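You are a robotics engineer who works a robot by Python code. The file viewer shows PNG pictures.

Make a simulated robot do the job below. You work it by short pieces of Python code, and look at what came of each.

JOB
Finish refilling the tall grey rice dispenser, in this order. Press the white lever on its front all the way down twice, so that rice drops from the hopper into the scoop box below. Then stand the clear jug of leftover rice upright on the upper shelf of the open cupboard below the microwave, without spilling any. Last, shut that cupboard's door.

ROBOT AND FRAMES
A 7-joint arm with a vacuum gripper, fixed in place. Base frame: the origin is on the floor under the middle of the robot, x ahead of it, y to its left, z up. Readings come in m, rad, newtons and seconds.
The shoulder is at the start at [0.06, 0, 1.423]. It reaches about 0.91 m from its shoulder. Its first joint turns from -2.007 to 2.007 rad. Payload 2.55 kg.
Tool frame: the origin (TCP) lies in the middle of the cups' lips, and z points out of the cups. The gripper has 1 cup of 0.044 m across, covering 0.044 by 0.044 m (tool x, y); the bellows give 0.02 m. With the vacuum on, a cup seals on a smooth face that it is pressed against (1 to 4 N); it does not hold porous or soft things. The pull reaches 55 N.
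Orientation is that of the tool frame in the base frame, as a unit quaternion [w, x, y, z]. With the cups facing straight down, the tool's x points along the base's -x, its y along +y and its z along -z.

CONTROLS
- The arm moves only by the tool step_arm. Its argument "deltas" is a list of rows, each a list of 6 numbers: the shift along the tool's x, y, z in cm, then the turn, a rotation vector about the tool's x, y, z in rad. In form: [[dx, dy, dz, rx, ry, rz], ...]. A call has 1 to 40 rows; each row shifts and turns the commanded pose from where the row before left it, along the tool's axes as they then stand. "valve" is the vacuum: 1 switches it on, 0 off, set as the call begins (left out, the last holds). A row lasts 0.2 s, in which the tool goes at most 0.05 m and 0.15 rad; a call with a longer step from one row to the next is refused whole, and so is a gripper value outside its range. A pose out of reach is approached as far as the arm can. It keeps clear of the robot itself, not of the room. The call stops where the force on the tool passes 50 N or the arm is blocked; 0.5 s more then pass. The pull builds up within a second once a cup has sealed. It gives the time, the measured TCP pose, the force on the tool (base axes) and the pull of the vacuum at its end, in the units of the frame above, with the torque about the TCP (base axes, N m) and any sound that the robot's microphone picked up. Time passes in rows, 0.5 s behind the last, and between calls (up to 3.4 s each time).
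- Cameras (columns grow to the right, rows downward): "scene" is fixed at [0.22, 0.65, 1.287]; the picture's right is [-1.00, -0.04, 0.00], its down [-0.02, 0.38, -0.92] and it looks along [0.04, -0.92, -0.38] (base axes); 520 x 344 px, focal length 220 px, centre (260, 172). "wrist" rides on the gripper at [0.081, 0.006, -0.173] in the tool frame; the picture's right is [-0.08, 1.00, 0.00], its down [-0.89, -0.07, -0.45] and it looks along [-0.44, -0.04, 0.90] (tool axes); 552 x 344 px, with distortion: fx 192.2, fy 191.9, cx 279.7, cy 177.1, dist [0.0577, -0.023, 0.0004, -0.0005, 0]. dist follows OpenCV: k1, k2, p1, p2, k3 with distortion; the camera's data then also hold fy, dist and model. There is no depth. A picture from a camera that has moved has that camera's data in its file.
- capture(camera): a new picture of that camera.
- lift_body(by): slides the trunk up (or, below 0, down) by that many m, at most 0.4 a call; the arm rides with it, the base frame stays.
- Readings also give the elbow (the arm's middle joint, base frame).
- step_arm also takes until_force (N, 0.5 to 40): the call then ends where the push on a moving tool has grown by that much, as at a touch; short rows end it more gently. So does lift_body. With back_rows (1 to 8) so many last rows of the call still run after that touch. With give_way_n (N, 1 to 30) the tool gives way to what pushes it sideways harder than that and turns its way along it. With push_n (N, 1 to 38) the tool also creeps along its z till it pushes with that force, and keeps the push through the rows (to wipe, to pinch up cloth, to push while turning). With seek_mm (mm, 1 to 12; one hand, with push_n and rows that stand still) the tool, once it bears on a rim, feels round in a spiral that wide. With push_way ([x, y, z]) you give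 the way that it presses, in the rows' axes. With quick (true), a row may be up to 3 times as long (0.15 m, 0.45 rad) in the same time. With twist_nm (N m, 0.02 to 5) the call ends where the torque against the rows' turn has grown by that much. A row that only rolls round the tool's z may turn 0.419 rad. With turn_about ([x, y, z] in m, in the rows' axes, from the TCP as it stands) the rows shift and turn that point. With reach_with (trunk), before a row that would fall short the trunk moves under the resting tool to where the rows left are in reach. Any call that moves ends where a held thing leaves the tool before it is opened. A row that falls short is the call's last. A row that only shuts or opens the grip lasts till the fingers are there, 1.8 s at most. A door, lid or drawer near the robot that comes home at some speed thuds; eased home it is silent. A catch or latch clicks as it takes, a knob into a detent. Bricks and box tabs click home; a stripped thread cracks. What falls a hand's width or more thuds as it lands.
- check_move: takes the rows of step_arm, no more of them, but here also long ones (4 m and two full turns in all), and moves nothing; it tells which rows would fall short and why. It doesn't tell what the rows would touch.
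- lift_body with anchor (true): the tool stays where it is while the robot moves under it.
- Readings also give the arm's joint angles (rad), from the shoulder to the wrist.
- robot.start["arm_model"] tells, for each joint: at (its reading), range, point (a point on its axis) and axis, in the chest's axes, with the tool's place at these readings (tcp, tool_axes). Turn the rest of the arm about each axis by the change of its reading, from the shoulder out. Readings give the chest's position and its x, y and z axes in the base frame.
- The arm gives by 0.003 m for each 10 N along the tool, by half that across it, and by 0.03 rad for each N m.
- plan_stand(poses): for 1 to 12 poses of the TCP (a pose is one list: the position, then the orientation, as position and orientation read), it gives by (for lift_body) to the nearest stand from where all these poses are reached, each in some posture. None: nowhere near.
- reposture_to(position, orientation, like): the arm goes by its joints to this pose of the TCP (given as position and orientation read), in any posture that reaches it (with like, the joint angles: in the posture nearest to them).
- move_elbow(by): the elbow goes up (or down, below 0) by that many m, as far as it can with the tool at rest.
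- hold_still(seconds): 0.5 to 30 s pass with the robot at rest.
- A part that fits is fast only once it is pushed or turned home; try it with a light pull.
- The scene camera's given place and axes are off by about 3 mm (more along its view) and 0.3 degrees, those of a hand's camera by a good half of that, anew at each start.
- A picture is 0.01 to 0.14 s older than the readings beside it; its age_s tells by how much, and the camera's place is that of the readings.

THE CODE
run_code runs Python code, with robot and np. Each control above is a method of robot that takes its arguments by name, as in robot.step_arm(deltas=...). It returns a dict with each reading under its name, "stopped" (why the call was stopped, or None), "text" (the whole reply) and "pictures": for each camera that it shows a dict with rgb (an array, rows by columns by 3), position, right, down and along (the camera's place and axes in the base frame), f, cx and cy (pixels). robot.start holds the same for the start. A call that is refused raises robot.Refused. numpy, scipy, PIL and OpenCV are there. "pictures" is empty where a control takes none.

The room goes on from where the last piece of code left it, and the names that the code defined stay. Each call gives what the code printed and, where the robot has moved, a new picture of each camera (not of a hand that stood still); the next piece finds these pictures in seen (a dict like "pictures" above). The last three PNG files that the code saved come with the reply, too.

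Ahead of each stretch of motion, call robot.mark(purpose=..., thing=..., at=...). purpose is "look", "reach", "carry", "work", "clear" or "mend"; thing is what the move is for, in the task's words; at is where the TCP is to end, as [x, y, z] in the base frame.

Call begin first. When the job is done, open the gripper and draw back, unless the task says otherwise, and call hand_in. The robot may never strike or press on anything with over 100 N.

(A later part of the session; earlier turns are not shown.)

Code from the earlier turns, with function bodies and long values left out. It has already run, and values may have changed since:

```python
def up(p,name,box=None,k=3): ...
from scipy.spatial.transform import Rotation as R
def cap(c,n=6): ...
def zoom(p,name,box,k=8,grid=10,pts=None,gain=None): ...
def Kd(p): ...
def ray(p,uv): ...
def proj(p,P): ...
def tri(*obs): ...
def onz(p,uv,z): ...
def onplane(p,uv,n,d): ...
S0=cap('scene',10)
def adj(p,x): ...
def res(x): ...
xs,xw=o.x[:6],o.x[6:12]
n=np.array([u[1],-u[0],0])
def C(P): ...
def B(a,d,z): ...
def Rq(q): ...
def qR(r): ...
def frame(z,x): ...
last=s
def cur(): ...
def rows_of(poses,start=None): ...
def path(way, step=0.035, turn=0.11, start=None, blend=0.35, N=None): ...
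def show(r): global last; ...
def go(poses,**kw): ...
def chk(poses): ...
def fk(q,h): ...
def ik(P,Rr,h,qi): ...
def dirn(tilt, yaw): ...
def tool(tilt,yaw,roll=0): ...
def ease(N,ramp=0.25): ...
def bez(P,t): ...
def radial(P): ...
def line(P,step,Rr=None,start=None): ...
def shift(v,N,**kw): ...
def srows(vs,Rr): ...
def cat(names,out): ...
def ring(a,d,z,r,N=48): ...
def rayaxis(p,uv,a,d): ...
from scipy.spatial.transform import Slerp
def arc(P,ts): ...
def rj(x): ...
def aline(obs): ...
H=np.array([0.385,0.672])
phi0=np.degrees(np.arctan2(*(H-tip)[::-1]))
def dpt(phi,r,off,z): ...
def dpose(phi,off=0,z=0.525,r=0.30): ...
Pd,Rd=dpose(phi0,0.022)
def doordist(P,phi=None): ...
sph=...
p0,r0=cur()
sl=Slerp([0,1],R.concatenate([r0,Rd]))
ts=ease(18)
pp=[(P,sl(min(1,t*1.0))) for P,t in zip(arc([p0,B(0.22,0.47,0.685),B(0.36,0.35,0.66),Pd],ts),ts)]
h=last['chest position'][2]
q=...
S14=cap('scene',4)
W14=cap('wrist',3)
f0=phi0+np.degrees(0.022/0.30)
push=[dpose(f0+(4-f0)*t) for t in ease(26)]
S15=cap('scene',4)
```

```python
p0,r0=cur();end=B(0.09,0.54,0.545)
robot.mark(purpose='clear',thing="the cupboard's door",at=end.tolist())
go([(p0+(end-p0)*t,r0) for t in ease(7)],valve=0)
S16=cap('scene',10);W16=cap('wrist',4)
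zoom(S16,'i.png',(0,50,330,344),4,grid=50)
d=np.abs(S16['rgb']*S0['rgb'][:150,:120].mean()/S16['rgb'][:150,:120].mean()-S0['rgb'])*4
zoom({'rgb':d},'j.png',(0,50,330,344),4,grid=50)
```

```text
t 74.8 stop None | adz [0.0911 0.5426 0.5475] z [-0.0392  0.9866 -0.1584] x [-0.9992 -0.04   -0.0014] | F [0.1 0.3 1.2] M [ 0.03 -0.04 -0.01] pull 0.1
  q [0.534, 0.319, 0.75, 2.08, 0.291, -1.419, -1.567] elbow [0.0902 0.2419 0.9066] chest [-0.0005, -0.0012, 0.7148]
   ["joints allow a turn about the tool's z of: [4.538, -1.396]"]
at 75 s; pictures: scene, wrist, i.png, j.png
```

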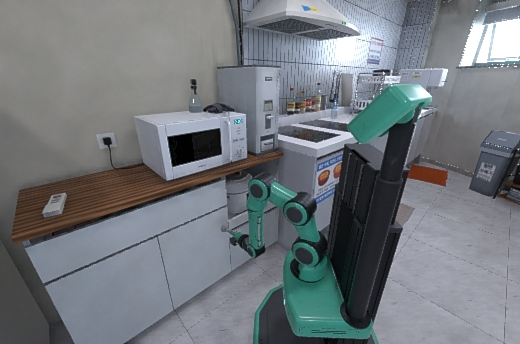

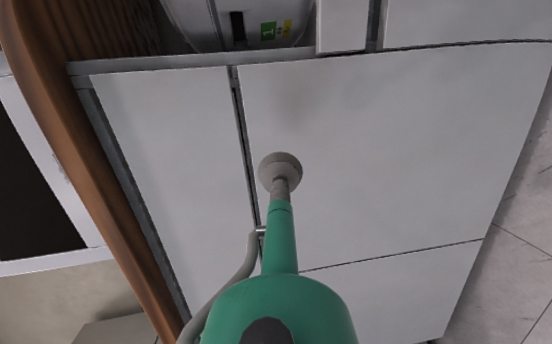

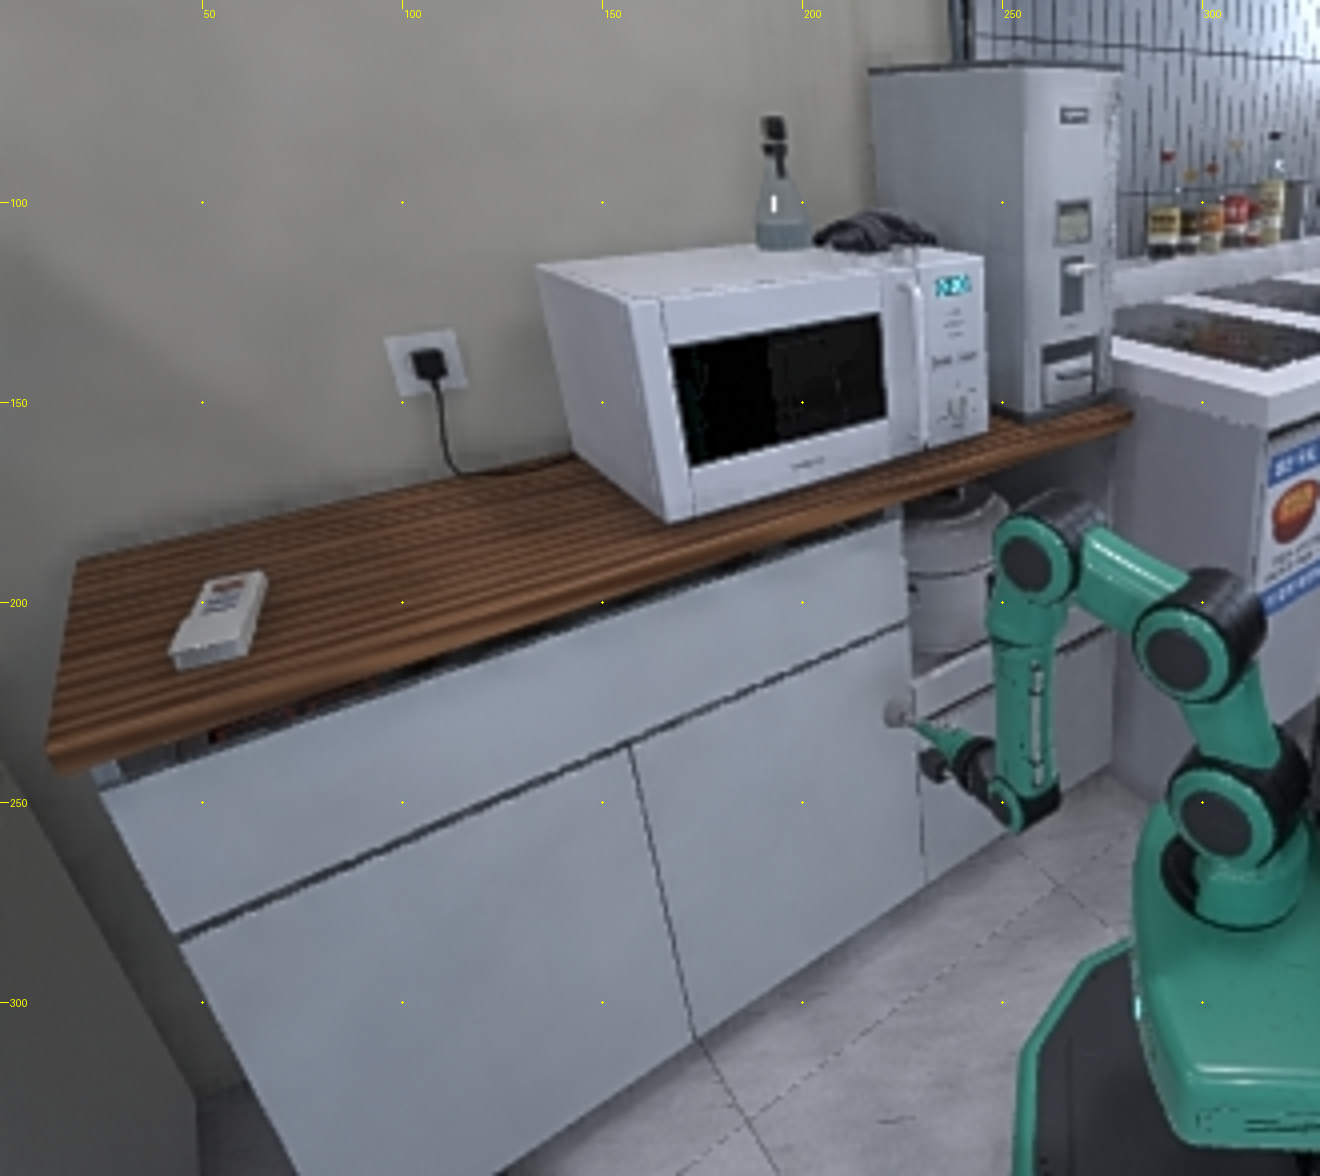

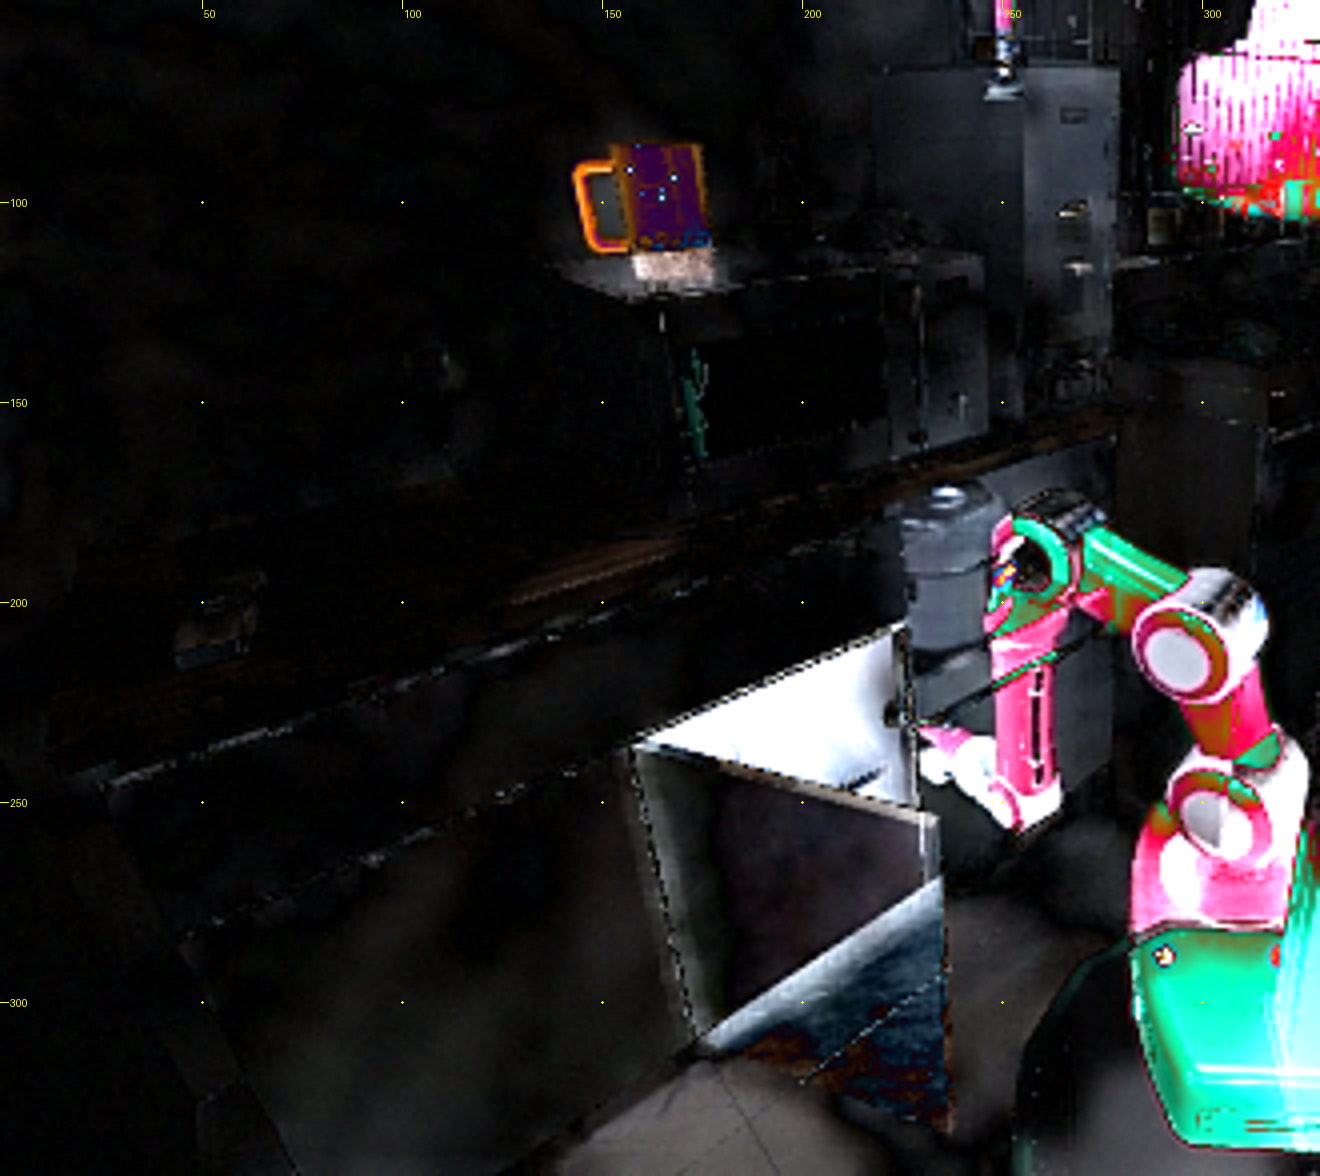

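Request:
hand_in()

```text
Handed in.
```

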